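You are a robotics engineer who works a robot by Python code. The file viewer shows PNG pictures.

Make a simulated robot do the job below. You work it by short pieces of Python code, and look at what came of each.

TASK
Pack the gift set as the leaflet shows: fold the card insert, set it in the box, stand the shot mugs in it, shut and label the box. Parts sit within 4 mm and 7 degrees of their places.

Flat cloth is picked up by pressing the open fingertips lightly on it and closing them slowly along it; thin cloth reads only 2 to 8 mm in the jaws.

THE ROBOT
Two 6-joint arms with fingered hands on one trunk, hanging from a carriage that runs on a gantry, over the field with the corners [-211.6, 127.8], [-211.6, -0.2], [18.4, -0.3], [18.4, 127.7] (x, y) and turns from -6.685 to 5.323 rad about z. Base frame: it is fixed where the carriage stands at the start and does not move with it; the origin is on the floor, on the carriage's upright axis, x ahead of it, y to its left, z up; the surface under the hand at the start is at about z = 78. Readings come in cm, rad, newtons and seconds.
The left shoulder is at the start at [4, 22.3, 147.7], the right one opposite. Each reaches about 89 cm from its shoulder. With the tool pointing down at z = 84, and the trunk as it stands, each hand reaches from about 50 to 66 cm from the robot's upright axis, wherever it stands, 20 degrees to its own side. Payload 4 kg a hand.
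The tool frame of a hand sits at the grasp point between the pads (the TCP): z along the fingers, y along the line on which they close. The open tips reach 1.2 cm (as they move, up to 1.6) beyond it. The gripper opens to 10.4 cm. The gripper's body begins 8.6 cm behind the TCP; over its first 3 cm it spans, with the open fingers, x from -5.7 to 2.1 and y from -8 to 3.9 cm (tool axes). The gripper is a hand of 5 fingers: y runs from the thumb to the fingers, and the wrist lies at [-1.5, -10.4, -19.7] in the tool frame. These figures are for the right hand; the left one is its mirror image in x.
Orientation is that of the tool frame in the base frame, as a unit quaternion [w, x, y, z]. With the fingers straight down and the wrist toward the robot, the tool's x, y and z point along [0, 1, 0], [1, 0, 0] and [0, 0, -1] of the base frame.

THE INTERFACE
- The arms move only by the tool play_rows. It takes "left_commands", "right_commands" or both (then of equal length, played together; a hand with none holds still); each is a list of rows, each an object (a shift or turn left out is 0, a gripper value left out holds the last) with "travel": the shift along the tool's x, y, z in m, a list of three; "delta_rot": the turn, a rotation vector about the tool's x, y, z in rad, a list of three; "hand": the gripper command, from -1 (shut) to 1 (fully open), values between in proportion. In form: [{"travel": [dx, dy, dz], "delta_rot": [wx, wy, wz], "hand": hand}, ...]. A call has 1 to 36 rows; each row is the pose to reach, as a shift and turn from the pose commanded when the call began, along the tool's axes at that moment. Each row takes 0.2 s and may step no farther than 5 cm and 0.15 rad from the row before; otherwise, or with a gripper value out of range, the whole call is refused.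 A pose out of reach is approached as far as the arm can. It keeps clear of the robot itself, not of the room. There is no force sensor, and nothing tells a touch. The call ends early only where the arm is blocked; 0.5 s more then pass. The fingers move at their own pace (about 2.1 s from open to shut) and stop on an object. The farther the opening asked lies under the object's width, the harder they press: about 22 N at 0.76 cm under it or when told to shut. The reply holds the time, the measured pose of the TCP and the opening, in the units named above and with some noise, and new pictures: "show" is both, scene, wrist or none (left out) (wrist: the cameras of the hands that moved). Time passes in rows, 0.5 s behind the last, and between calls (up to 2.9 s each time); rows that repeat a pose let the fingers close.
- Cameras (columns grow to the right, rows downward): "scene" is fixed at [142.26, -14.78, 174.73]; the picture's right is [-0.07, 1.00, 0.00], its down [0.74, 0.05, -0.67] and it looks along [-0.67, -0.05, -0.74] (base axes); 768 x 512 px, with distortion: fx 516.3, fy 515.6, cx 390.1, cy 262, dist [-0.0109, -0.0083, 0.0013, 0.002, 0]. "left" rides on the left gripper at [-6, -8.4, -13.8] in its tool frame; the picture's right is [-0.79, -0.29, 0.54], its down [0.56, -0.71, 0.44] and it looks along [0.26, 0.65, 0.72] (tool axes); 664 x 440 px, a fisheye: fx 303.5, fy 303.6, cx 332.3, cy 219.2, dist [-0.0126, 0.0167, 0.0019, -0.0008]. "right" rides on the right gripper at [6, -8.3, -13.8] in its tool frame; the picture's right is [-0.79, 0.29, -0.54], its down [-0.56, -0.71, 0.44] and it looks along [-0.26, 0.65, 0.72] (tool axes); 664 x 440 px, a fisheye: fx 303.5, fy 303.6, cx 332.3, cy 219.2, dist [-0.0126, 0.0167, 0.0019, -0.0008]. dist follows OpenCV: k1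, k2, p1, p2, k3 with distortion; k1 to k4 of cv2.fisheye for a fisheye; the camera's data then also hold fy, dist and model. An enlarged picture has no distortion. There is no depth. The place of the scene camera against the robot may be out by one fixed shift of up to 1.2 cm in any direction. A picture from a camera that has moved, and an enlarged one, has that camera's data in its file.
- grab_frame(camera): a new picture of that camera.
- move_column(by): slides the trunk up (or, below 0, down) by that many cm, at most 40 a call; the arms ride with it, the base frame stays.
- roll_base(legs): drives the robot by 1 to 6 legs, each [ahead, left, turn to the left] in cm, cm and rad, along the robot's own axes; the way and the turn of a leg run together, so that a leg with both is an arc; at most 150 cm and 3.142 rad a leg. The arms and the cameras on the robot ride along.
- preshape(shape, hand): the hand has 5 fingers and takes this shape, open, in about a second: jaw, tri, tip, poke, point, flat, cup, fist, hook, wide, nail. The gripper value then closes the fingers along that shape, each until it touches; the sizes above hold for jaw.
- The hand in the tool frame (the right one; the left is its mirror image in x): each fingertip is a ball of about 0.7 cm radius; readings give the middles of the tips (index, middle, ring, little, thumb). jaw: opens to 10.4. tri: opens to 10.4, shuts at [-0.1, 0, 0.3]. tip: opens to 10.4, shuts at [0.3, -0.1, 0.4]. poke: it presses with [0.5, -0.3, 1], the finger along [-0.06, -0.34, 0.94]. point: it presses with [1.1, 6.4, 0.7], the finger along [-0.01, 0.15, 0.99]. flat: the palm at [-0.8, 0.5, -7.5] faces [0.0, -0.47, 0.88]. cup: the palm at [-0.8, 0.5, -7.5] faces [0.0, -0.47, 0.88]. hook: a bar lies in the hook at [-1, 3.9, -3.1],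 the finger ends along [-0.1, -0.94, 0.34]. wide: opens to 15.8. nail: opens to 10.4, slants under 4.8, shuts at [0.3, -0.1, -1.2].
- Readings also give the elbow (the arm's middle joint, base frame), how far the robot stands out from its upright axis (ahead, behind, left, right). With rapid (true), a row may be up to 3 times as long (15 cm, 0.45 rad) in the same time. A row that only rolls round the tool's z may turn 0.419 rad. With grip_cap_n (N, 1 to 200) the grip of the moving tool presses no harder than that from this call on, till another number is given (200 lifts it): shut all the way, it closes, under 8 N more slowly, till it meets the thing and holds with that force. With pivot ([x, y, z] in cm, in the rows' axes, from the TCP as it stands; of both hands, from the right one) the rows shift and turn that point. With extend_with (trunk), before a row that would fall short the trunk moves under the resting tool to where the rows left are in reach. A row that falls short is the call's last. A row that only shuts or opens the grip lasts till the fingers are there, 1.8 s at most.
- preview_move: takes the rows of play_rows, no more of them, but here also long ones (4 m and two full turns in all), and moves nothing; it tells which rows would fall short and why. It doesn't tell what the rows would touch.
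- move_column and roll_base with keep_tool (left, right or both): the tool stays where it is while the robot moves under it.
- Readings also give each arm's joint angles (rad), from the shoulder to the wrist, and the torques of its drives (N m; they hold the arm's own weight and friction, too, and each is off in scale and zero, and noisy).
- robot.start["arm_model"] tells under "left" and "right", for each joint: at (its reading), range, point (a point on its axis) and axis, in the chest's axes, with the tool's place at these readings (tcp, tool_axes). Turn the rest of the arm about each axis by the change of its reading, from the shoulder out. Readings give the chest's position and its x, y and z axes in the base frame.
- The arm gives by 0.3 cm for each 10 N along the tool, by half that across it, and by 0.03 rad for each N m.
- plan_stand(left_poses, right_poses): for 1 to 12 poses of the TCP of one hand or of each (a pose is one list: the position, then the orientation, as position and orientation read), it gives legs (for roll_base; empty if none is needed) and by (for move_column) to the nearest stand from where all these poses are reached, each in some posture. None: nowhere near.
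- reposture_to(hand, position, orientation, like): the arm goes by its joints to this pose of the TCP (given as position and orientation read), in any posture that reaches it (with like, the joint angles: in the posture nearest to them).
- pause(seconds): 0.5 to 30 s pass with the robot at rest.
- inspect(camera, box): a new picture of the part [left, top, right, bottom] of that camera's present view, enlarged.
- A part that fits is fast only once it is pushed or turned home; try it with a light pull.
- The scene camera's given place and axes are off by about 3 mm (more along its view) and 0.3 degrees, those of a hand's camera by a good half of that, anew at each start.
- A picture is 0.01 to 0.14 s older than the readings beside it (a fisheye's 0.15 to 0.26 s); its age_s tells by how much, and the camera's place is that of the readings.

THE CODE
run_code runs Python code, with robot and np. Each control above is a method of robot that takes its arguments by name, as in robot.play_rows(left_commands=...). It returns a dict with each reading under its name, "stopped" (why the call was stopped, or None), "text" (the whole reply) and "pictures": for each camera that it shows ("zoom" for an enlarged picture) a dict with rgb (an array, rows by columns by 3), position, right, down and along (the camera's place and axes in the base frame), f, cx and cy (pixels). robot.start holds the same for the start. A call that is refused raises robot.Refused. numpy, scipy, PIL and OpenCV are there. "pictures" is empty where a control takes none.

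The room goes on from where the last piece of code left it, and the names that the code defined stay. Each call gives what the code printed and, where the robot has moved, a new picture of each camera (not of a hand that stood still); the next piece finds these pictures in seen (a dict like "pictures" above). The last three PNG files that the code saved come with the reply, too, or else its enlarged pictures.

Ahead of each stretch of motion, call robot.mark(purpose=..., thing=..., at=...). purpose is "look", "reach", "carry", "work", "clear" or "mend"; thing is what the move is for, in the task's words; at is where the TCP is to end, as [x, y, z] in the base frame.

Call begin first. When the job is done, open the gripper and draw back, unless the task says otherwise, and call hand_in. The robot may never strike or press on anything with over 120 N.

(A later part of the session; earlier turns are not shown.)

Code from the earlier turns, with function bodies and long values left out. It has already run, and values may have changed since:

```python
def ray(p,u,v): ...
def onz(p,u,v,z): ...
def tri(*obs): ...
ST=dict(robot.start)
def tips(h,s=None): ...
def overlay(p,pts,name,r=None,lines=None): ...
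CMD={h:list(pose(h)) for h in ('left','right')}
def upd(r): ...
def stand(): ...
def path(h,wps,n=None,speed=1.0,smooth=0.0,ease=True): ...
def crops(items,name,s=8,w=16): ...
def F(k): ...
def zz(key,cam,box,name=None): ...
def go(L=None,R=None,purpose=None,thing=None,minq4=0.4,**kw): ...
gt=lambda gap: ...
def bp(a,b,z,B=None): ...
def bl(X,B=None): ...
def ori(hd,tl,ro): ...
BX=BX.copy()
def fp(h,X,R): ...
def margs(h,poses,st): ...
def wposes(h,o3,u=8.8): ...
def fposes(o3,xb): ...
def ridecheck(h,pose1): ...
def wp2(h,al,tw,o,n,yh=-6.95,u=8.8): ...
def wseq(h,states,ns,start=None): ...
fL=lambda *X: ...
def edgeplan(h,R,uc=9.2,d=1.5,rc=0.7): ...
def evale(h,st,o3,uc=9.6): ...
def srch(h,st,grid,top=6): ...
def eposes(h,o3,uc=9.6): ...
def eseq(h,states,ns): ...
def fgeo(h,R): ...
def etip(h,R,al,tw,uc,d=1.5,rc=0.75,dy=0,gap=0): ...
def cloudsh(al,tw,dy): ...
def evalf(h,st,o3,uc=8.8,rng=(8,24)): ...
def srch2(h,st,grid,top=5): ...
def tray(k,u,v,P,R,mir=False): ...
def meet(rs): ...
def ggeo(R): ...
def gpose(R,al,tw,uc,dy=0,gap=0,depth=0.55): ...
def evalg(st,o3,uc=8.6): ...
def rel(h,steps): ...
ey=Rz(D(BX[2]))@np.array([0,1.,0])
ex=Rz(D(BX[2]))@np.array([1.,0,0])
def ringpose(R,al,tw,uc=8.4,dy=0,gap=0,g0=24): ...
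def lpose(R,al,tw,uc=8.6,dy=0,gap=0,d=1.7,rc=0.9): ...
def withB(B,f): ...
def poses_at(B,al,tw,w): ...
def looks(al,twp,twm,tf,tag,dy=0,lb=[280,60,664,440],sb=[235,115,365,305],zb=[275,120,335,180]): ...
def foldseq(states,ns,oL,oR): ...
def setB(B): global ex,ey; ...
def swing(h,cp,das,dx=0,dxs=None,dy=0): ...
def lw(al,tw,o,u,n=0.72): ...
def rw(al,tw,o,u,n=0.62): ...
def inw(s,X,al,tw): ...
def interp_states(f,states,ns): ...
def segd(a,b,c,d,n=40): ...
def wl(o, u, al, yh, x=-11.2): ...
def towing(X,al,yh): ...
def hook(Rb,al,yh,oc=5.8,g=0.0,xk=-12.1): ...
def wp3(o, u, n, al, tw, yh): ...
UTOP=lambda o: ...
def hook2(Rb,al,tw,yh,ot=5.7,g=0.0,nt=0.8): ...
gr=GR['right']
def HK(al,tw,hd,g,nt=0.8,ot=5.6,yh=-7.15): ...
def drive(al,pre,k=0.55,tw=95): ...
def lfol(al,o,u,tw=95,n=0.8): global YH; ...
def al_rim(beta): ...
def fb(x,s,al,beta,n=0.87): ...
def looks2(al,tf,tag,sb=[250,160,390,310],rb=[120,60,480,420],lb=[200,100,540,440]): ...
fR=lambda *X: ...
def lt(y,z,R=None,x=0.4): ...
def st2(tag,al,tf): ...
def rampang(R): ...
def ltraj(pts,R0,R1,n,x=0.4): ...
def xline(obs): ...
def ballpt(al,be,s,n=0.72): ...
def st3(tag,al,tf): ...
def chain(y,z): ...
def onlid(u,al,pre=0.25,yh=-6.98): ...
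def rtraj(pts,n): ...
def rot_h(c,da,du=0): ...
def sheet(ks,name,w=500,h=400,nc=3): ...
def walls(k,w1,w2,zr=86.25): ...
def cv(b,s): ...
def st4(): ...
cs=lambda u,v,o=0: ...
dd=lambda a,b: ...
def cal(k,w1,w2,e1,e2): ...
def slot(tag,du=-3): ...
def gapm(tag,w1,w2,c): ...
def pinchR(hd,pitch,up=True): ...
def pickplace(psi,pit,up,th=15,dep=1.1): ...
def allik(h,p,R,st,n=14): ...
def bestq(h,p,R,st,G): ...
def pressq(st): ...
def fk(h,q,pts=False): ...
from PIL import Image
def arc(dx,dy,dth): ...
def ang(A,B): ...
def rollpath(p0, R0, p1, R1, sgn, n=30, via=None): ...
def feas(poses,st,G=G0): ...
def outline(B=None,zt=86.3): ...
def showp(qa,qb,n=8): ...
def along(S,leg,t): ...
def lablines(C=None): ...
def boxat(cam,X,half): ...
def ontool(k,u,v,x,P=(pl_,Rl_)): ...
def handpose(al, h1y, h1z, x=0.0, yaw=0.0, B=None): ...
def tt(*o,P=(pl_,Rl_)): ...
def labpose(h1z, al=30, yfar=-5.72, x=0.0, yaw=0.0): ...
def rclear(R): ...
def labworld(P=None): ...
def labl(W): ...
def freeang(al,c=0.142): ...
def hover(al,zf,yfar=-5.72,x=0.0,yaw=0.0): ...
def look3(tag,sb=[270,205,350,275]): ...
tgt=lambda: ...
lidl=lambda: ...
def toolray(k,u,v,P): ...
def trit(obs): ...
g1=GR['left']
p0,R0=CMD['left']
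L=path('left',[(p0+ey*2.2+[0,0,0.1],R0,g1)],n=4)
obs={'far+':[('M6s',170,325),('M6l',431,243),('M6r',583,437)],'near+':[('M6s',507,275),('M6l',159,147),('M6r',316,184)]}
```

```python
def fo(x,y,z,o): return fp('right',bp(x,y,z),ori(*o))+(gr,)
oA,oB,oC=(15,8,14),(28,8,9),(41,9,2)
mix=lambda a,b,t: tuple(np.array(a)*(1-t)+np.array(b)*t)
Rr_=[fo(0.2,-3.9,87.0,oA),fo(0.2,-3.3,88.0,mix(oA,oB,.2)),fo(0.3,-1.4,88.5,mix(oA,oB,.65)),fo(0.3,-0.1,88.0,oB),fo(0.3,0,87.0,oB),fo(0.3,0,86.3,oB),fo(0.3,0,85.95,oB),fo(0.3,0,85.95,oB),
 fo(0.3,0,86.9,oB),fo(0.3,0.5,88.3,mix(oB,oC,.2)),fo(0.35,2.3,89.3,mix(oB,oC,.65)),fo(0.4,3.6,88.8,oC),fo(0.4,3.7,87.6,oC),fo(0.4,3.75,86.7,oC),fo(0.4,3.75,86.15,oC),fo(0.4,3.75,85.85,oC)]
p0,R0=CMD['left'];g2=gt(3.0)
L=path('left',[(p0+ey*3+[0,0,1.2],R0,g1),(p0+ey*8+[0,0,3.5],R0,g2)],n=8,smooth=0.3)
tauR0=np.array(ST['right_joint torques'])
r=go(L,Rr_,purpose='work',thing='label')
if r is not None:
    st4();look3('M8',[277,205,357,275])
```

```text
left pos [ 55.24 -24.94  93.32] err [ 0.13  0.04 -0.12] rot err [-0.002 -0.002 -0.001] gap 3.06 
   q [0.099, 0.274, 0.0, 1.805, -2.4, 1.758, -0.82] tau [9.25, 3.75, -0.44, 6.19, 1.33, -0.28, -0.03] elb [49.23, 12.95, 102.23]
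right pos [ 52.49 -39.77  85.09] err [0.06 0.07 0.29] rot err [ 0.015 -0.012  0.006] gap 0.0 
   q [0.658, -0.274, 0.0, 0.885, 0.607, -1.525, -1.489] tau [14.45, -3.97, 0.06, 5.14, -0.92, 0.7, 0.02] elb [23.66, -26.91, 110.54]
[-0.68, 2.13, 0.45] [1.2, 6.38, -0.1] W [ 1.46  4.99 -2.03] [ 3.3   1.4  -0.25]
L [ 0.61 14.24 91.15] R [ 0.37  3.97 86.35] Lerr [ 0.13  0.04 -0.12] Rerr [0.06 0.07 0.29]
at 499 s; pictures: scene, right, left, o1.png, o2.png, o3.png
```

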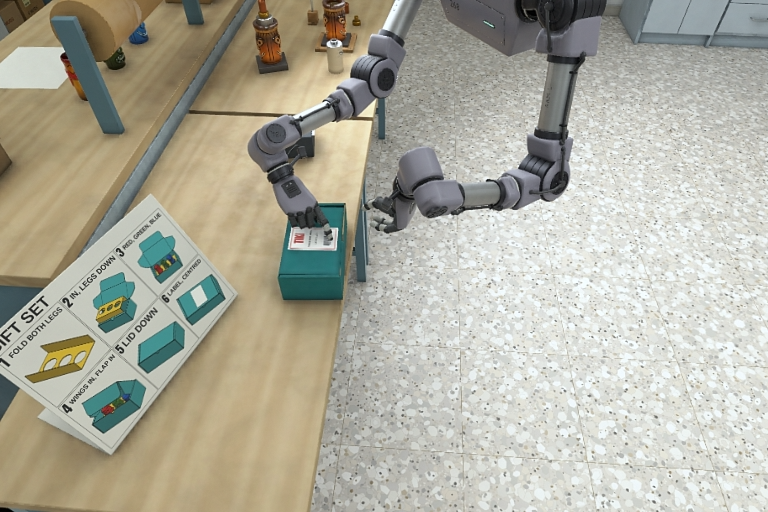

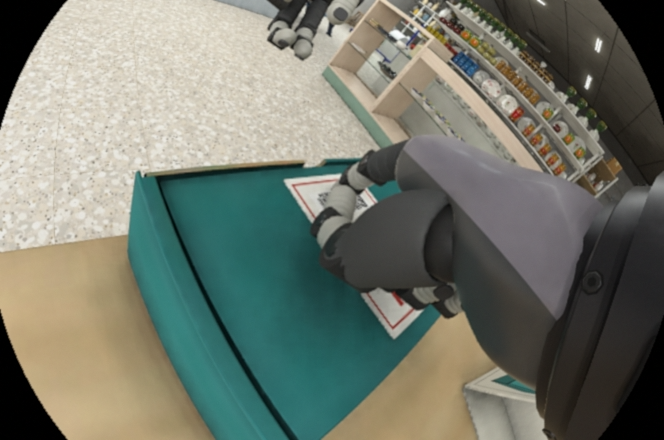

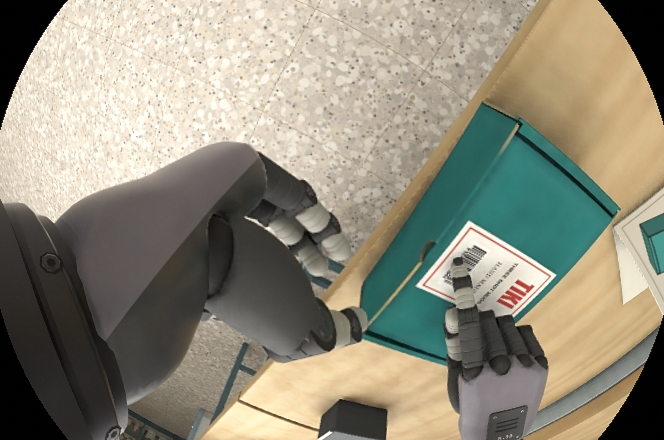

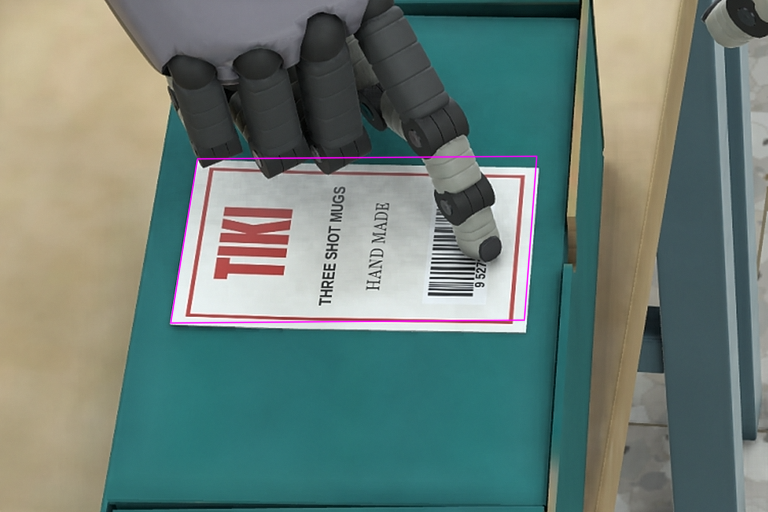

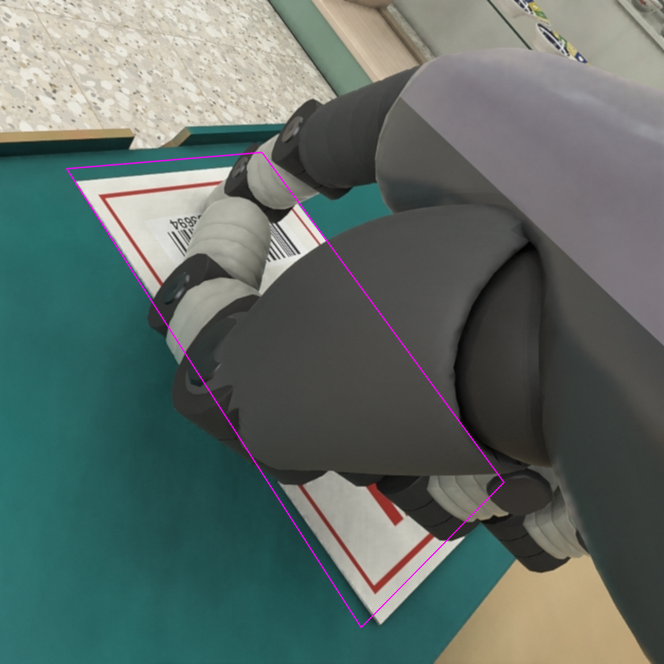

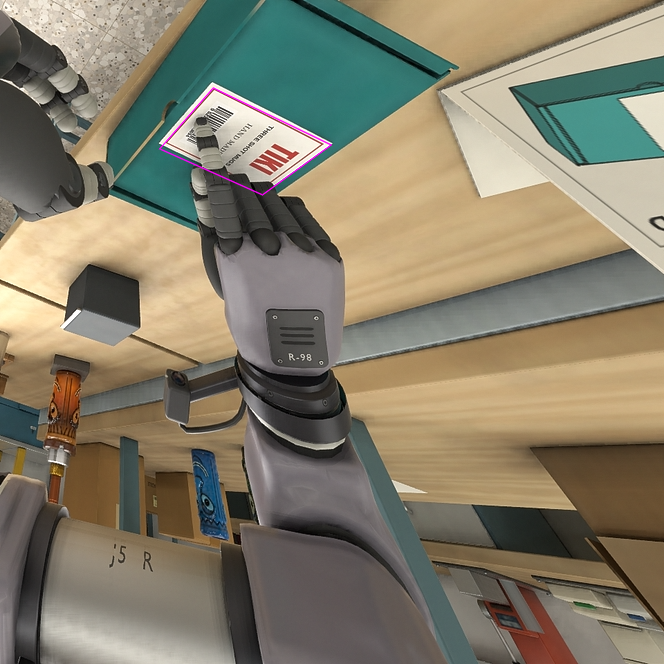

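```python
zz('M9s','scene',[284,222,344,260],'o1.png');zz('M9r','right',[340,260,440,350],'o2.png');zz('M9l','left',[405,205,565,330],'o3.png')
```

```text
at 499 s; pictures: o1.png, o2.png, o3.png
```

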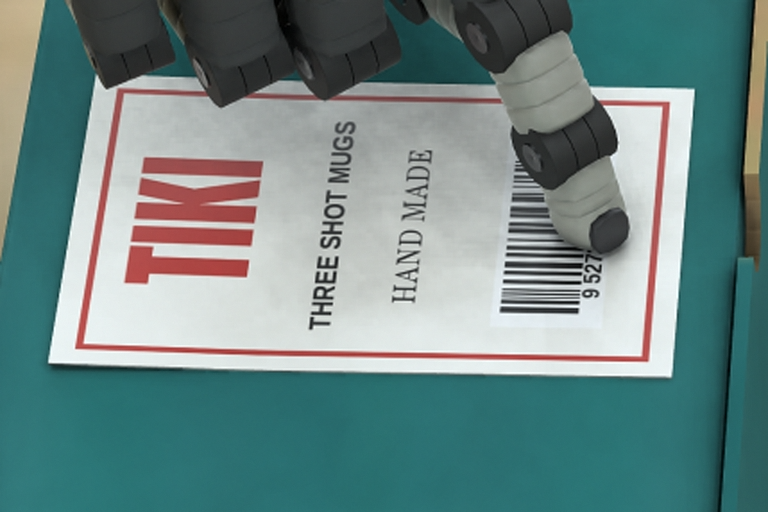

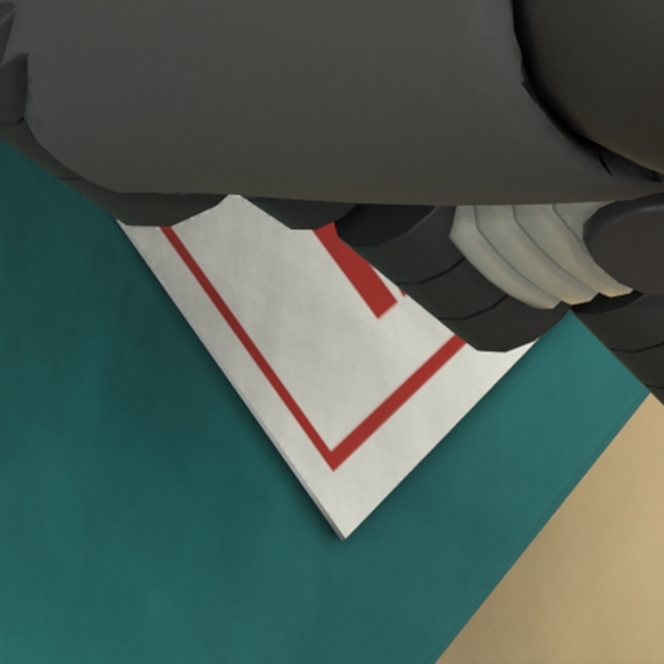

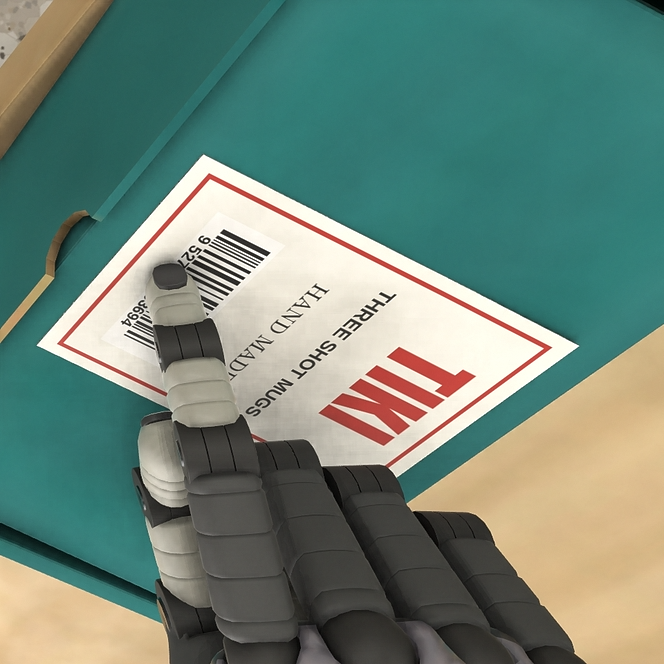

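```python
spots=[(2.8,3.8,85.8,oC),(-2.2,3.8,85.8,oC),(-2.2,0,85.95,oB),(-2.2,-3.9,86.1,oA),(2.8,-3.9,86.1,(11,8,15)),(2.8,0,85.95,(24,8,10))]
cur=(0.4,3.75,85.85,oC);Rr_=[]
for s_ in spots:
    a=np.array(cur[:2]);b=np.array(s_[:2])
    Rr_+=[fo(*a,87.3,cur[3]),fo(*(a*0.55+b*0.45),87.9,mix(cur[3],s_[3],0.45)),fo(*b,87.6,s_[3]),fo(*b,86.6,s_[3]),fo(*b,s_[2],s_[3]),fo(*b,s_[2],s_[3])]
    cur=s_
print(len(Rr_),max(ang(Rr_[i][1],Rr_[i+1][1]) for i in range(35)))
r=go(None,Rr_,purpose='work',thing='label')
if r is not None:
    st4();zz('N1s','scene',[284,222,344,260],'o1.png');zz('N1l','left',[405,205,565,330],'o2.png');zz('N2s','scene',[269,198,359,282]);overlay(F('N2s'),[],'o3.png',lines=lidl()+tgt())
```

```text
36 0.1332686171281065
right pos [ 53.97 -42.04  85.26] err [ 0.08 -0.08  0.4 ] rot err [ 0.01  -0.017  0.01 ] gap 0.0 
   q [0.724, -0.251, 0.0, 0.768, 0.632, -1.379, -1.237] tau [14.94, -3.93, -0.04, 5.22, -1.0, 0.91, 0.08] elb [24.08, -28.66, 112.09]
[-0.68, 2.13, 0.45] [1.19, 6.53, -0.14] W [ 1.9   4.84 -1.92] [ 4.22  0.59 -0.68]
L [ 0.56 14.27 91.17] R [ 2.96  0.14 86.64] Lerr [ 0.08  0.07 -0.1 ] Rerr [ 0.08 -0.08  0.4 ]
at 507 s; pictures: scene, right, o1.png, o2.png, o3.png
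```

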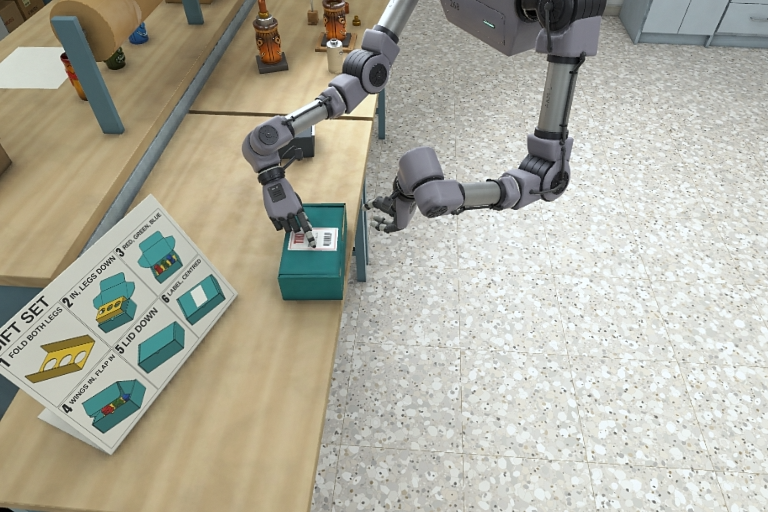

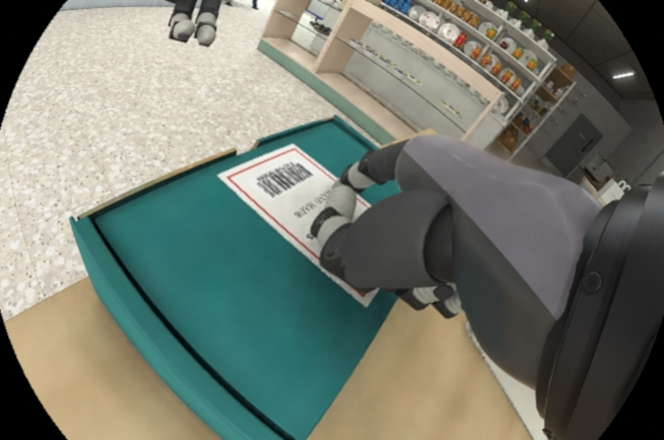

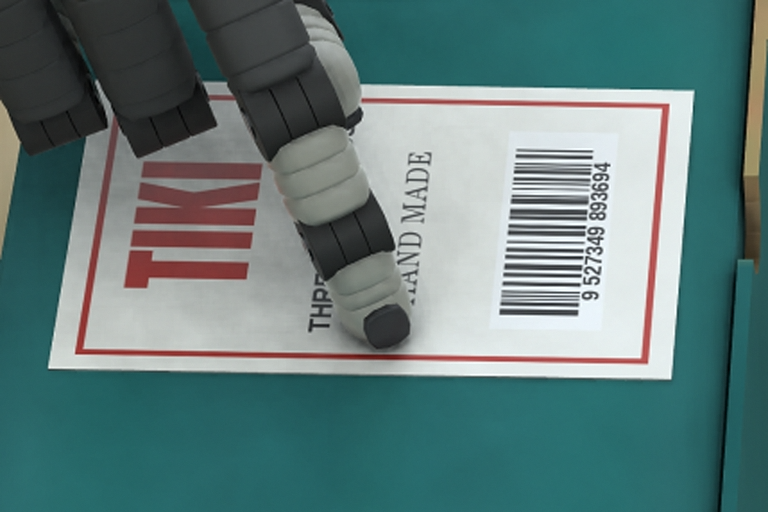

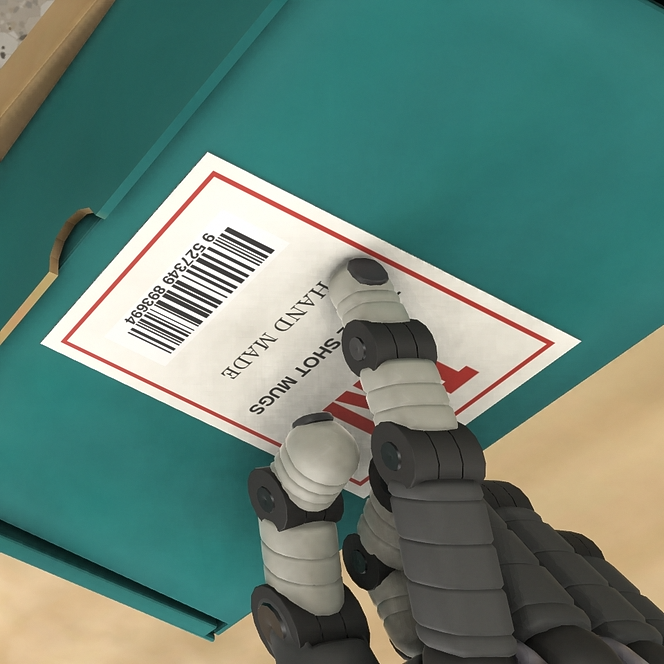

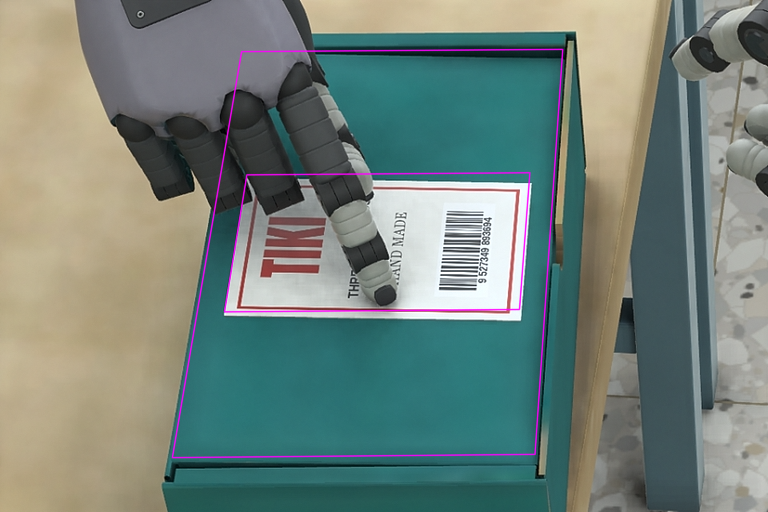

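```python
oE=(10,8,14)
Rr_=path('right',[fo(2.4,-0.2,91,(22,8,10)),fo(-12,-2,103,oE)],n=10,smooth=0.6)
p0,R0=CMD['left']
L=path('left',[(p0+ey*6+ex*2+[0,0,6],R0,1.0)],n=10)
r=go(L,Rr_,purpose='clear',thing='gift box')
if r is not None:
    zz('Q1s','scene',[269,198,359,282],'o1.png');zz('Q1l','left',boxat('left',bp(0,0,84),110),'o2.png');zz('Q1r','right',boxat('right',bp(0,0,86),100),'o3.png')
```

```text
left pos [ 56.58 -18.81  99.56] err [-0.01  0.02  0.12] rot err [-0.003 -0.    -0.002] gap 8.86 
   q [0.051, 0.548, 0.0, 1.993, -2.112, 1.765, -0.639] tau [7.84, 7.45, -0.37, 5.08, 1.27, -0.38, -0.04] elb [55.15, 19.45, 105.68]
right pos [ 38.58 -43.84 101.92] err [-0.05 -0.02  0.08] rot err [-0.006  0.003  0.003] gap 9.6 
   q [0.414, -0.031, 0.0, 1.876, 0.827, -1.929, -0.578] tau [15.09, -0.91, 0.07, 6.64, 0.38, 0.5, 0.13] elb [13.39, -27.11, 104.51]
at 510 s; pictures: scene, right, left, o1.png, o2.png, o3.png
```

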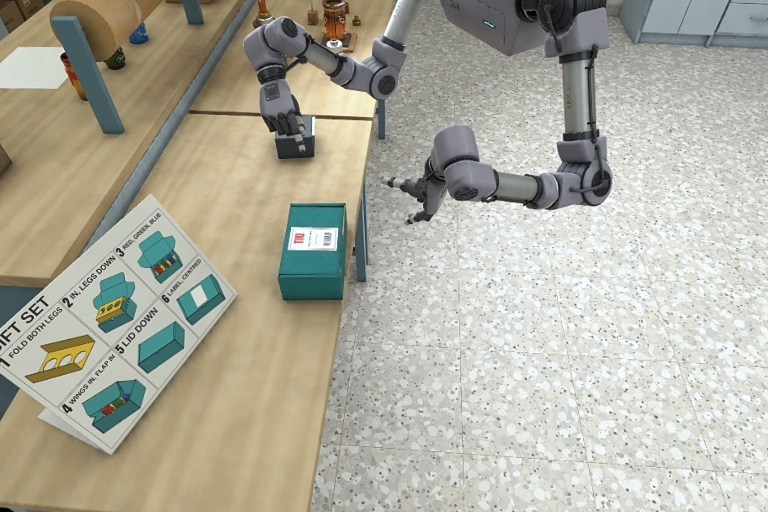

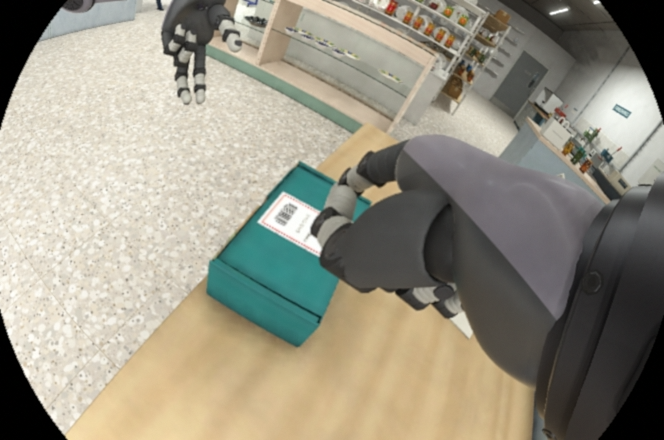

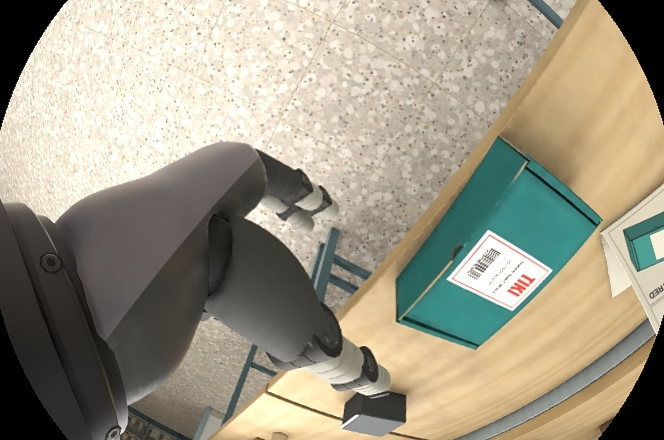

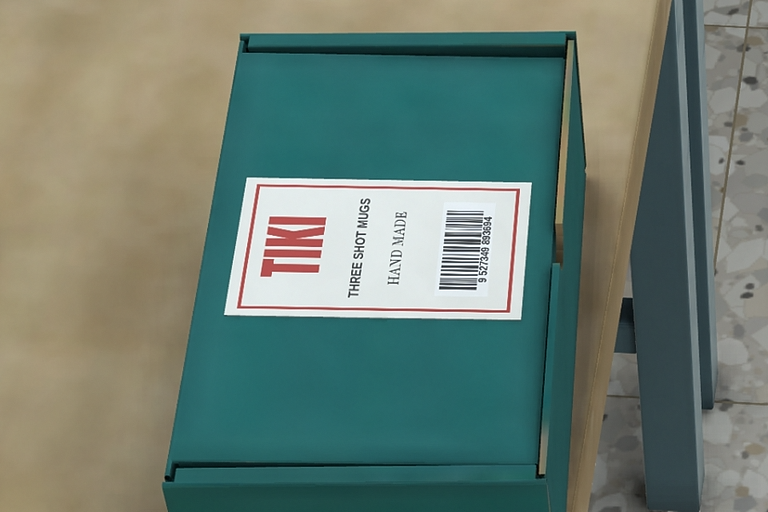

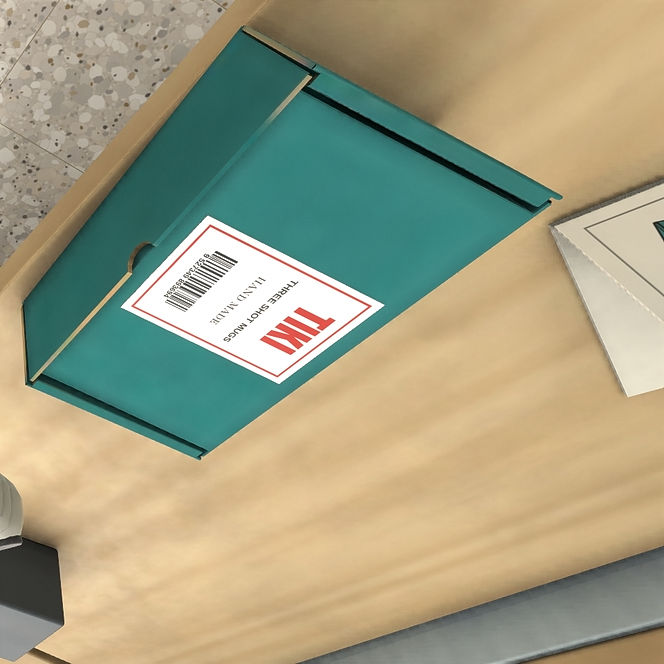

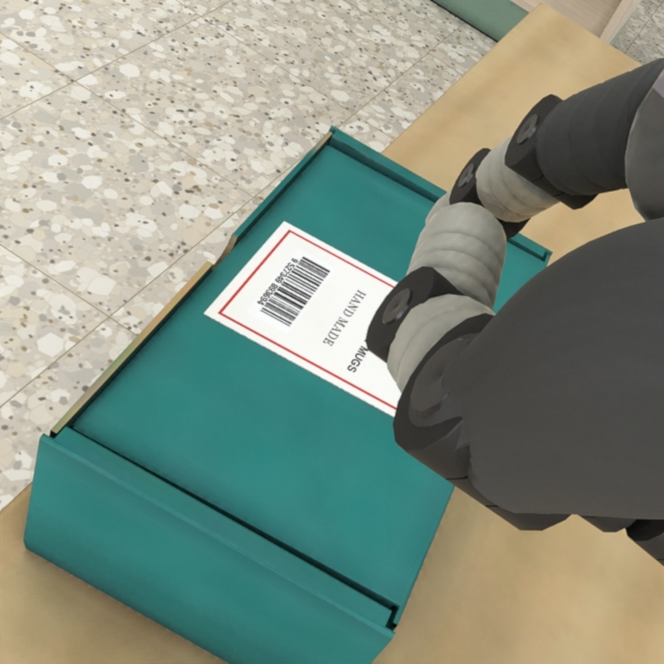

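```python
crops([('Q1s',246,177),('Q1s',532,182),('Q1s',522,320),('Q1s',224,315),('Q1s',243,53),('Q1s',562,58),('Q1s',535,463),('Q1s',173,461),
('Q1l',207,216),('Q1l',384,305),('Q1l',280,383),('Q1l',120,306),('Q1l',301,94),('Q1l',534,213),('Q1l',205,450),('Q1l',42,375)],'o1.png',s=8,w=14)
```

```text
at 510 s; pictures: o1.png
```

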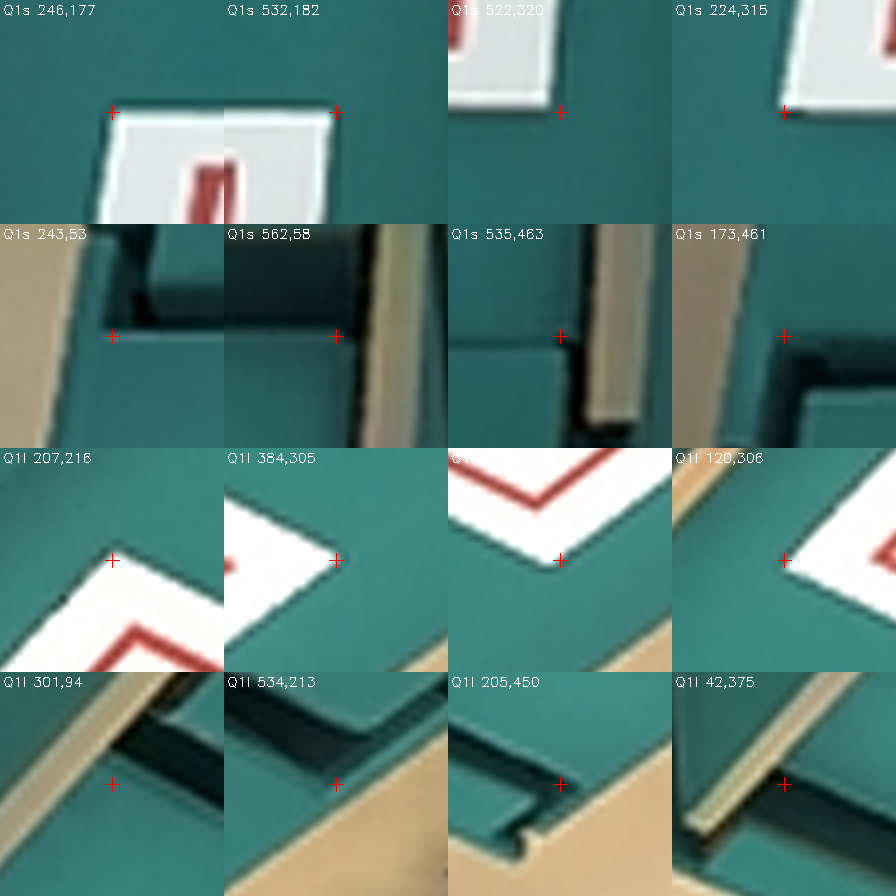

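```python
def onlid(k,u,v,dz=0):
    c=F(k);d=ray(c,u,v);A=bp(0,-6.8,86.36+dz);n=np.array([0,0,1.])+ey*0.032;return bl(c['position']+d*((A-c['position'])@n)/(d@n))[:2]
for k,lab,lid in(('Q1s',[(246.2,176.8),(531.8,181.8),(520.7,319.3),(223.5,314.5)],[(242,52.3),(562.5,57),(535,464),(172,461.3)]),
                 ('Q1l',[(278.5,384),(119.7,306.8),(207.2,214.7),(385,304.8)],[(207,450),(41.5,373),(300.5,91.5),(532,213)])):
    A=np.array([onlid(k,u,v,0.03) for u,v in lab]);B_=np.array([onlid(k,u,v) for u,v in lid])
    ua=(A[1]+A[2]-A[0]-A[3])/2;ub=(B_[1]+B_[2]-B_[0]-B_[3])/2
    print(k,'label',A.round(2).tolist(),'lid',B_.round(2).tolist());print('   offset',(A.mean(0)-B_.mean(0)).round(2),'turn',np.degrees(np.arctan2(ua[1],ua[0])-np.arctan2(ub[1],ub[0])).round(1))
print('box moved',np.hypot(BX[0]-59.4,BX[1]+39.3).round(1),BX[2]-6)
zz('Q2s','scene',[300,230,400,320],'o1.png')
im=np.hstack([robot.start['pictures']['scene']['rgb'][:,:420],robot.grab_frame(camera='scene')['pictures']['scene']['rgb'][:,:420]]);Image.fromarray(im).resize((1470,896)).save('o2.png')
```

```text
Q1s label [[-3.54, -5.75], [-3.5, 5.71], [4.14, 5.68], [4.09, -5.76]] lid [[-11.03, -6.77], [-11.07, 6.6], [11.49, 6.61], [11.57, -6.78]]
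   offset [0.06 0.06] turn -0.5
Q1l label [[-3.42, -5.89], [-3.34, 5.61], [4.32, 5.56], [4.25, -5.95]] lid [[-10.92, -6.73], [-10.88, 6.47], [11.61, 6.36], [11.62, -6.86]]
   offset [0.1  0.02] turn -0.3
box moved 3.1 -1.1314554827424175
at 510 s; pictures: o1.png, o2.png
```

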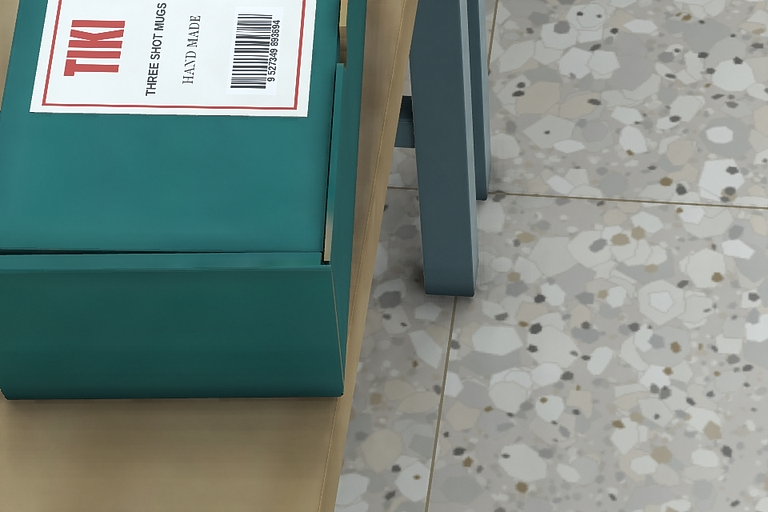

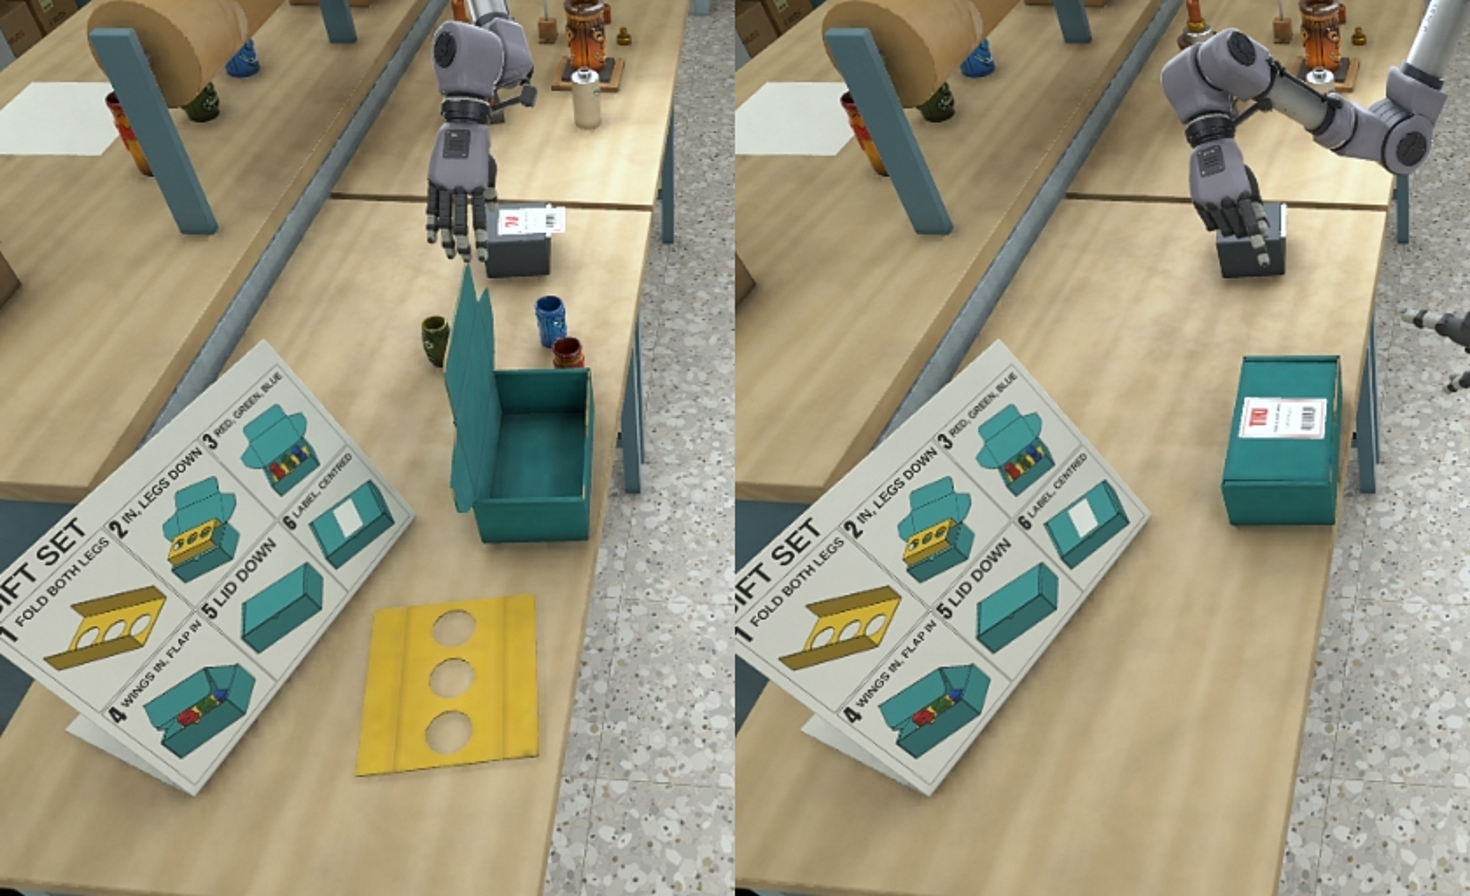

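```python
robot.mark(purpose='clear',thing='gift box',at=np.round(CMD['right'][0],1).tolist())
r=upd(robot.preshape(shape='jaw',hand='right'));print(ST['right_finger_gap'],ST['left_finger_gap'],tips('right').round(1))
zz('Q3s','scene',[262,190,372,308],'o1.png')
```

```text
9.61 9.88 [[ 44.1 -41.7 102.7]
 [ 44.2 -43.7 101.9]
 [ 44.5 -45.7 101.6]
 [ 44.1 -48.4 102.6]
 [ 33.2 -44.7 100.9]]
at 511 s; pictures: scene, o1.png
```

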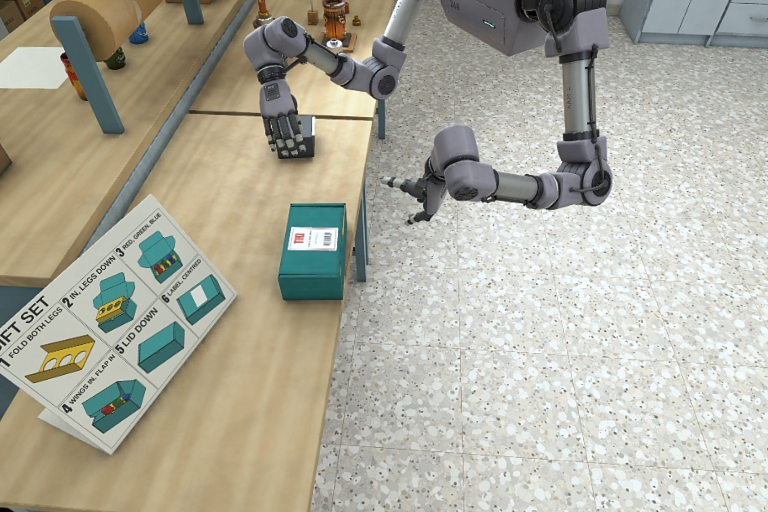

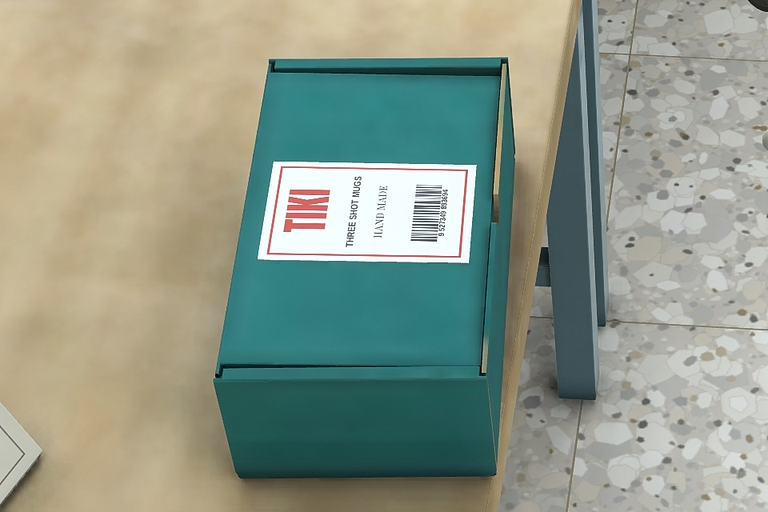

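Request:
hand_in()

```text
Handed in.
```

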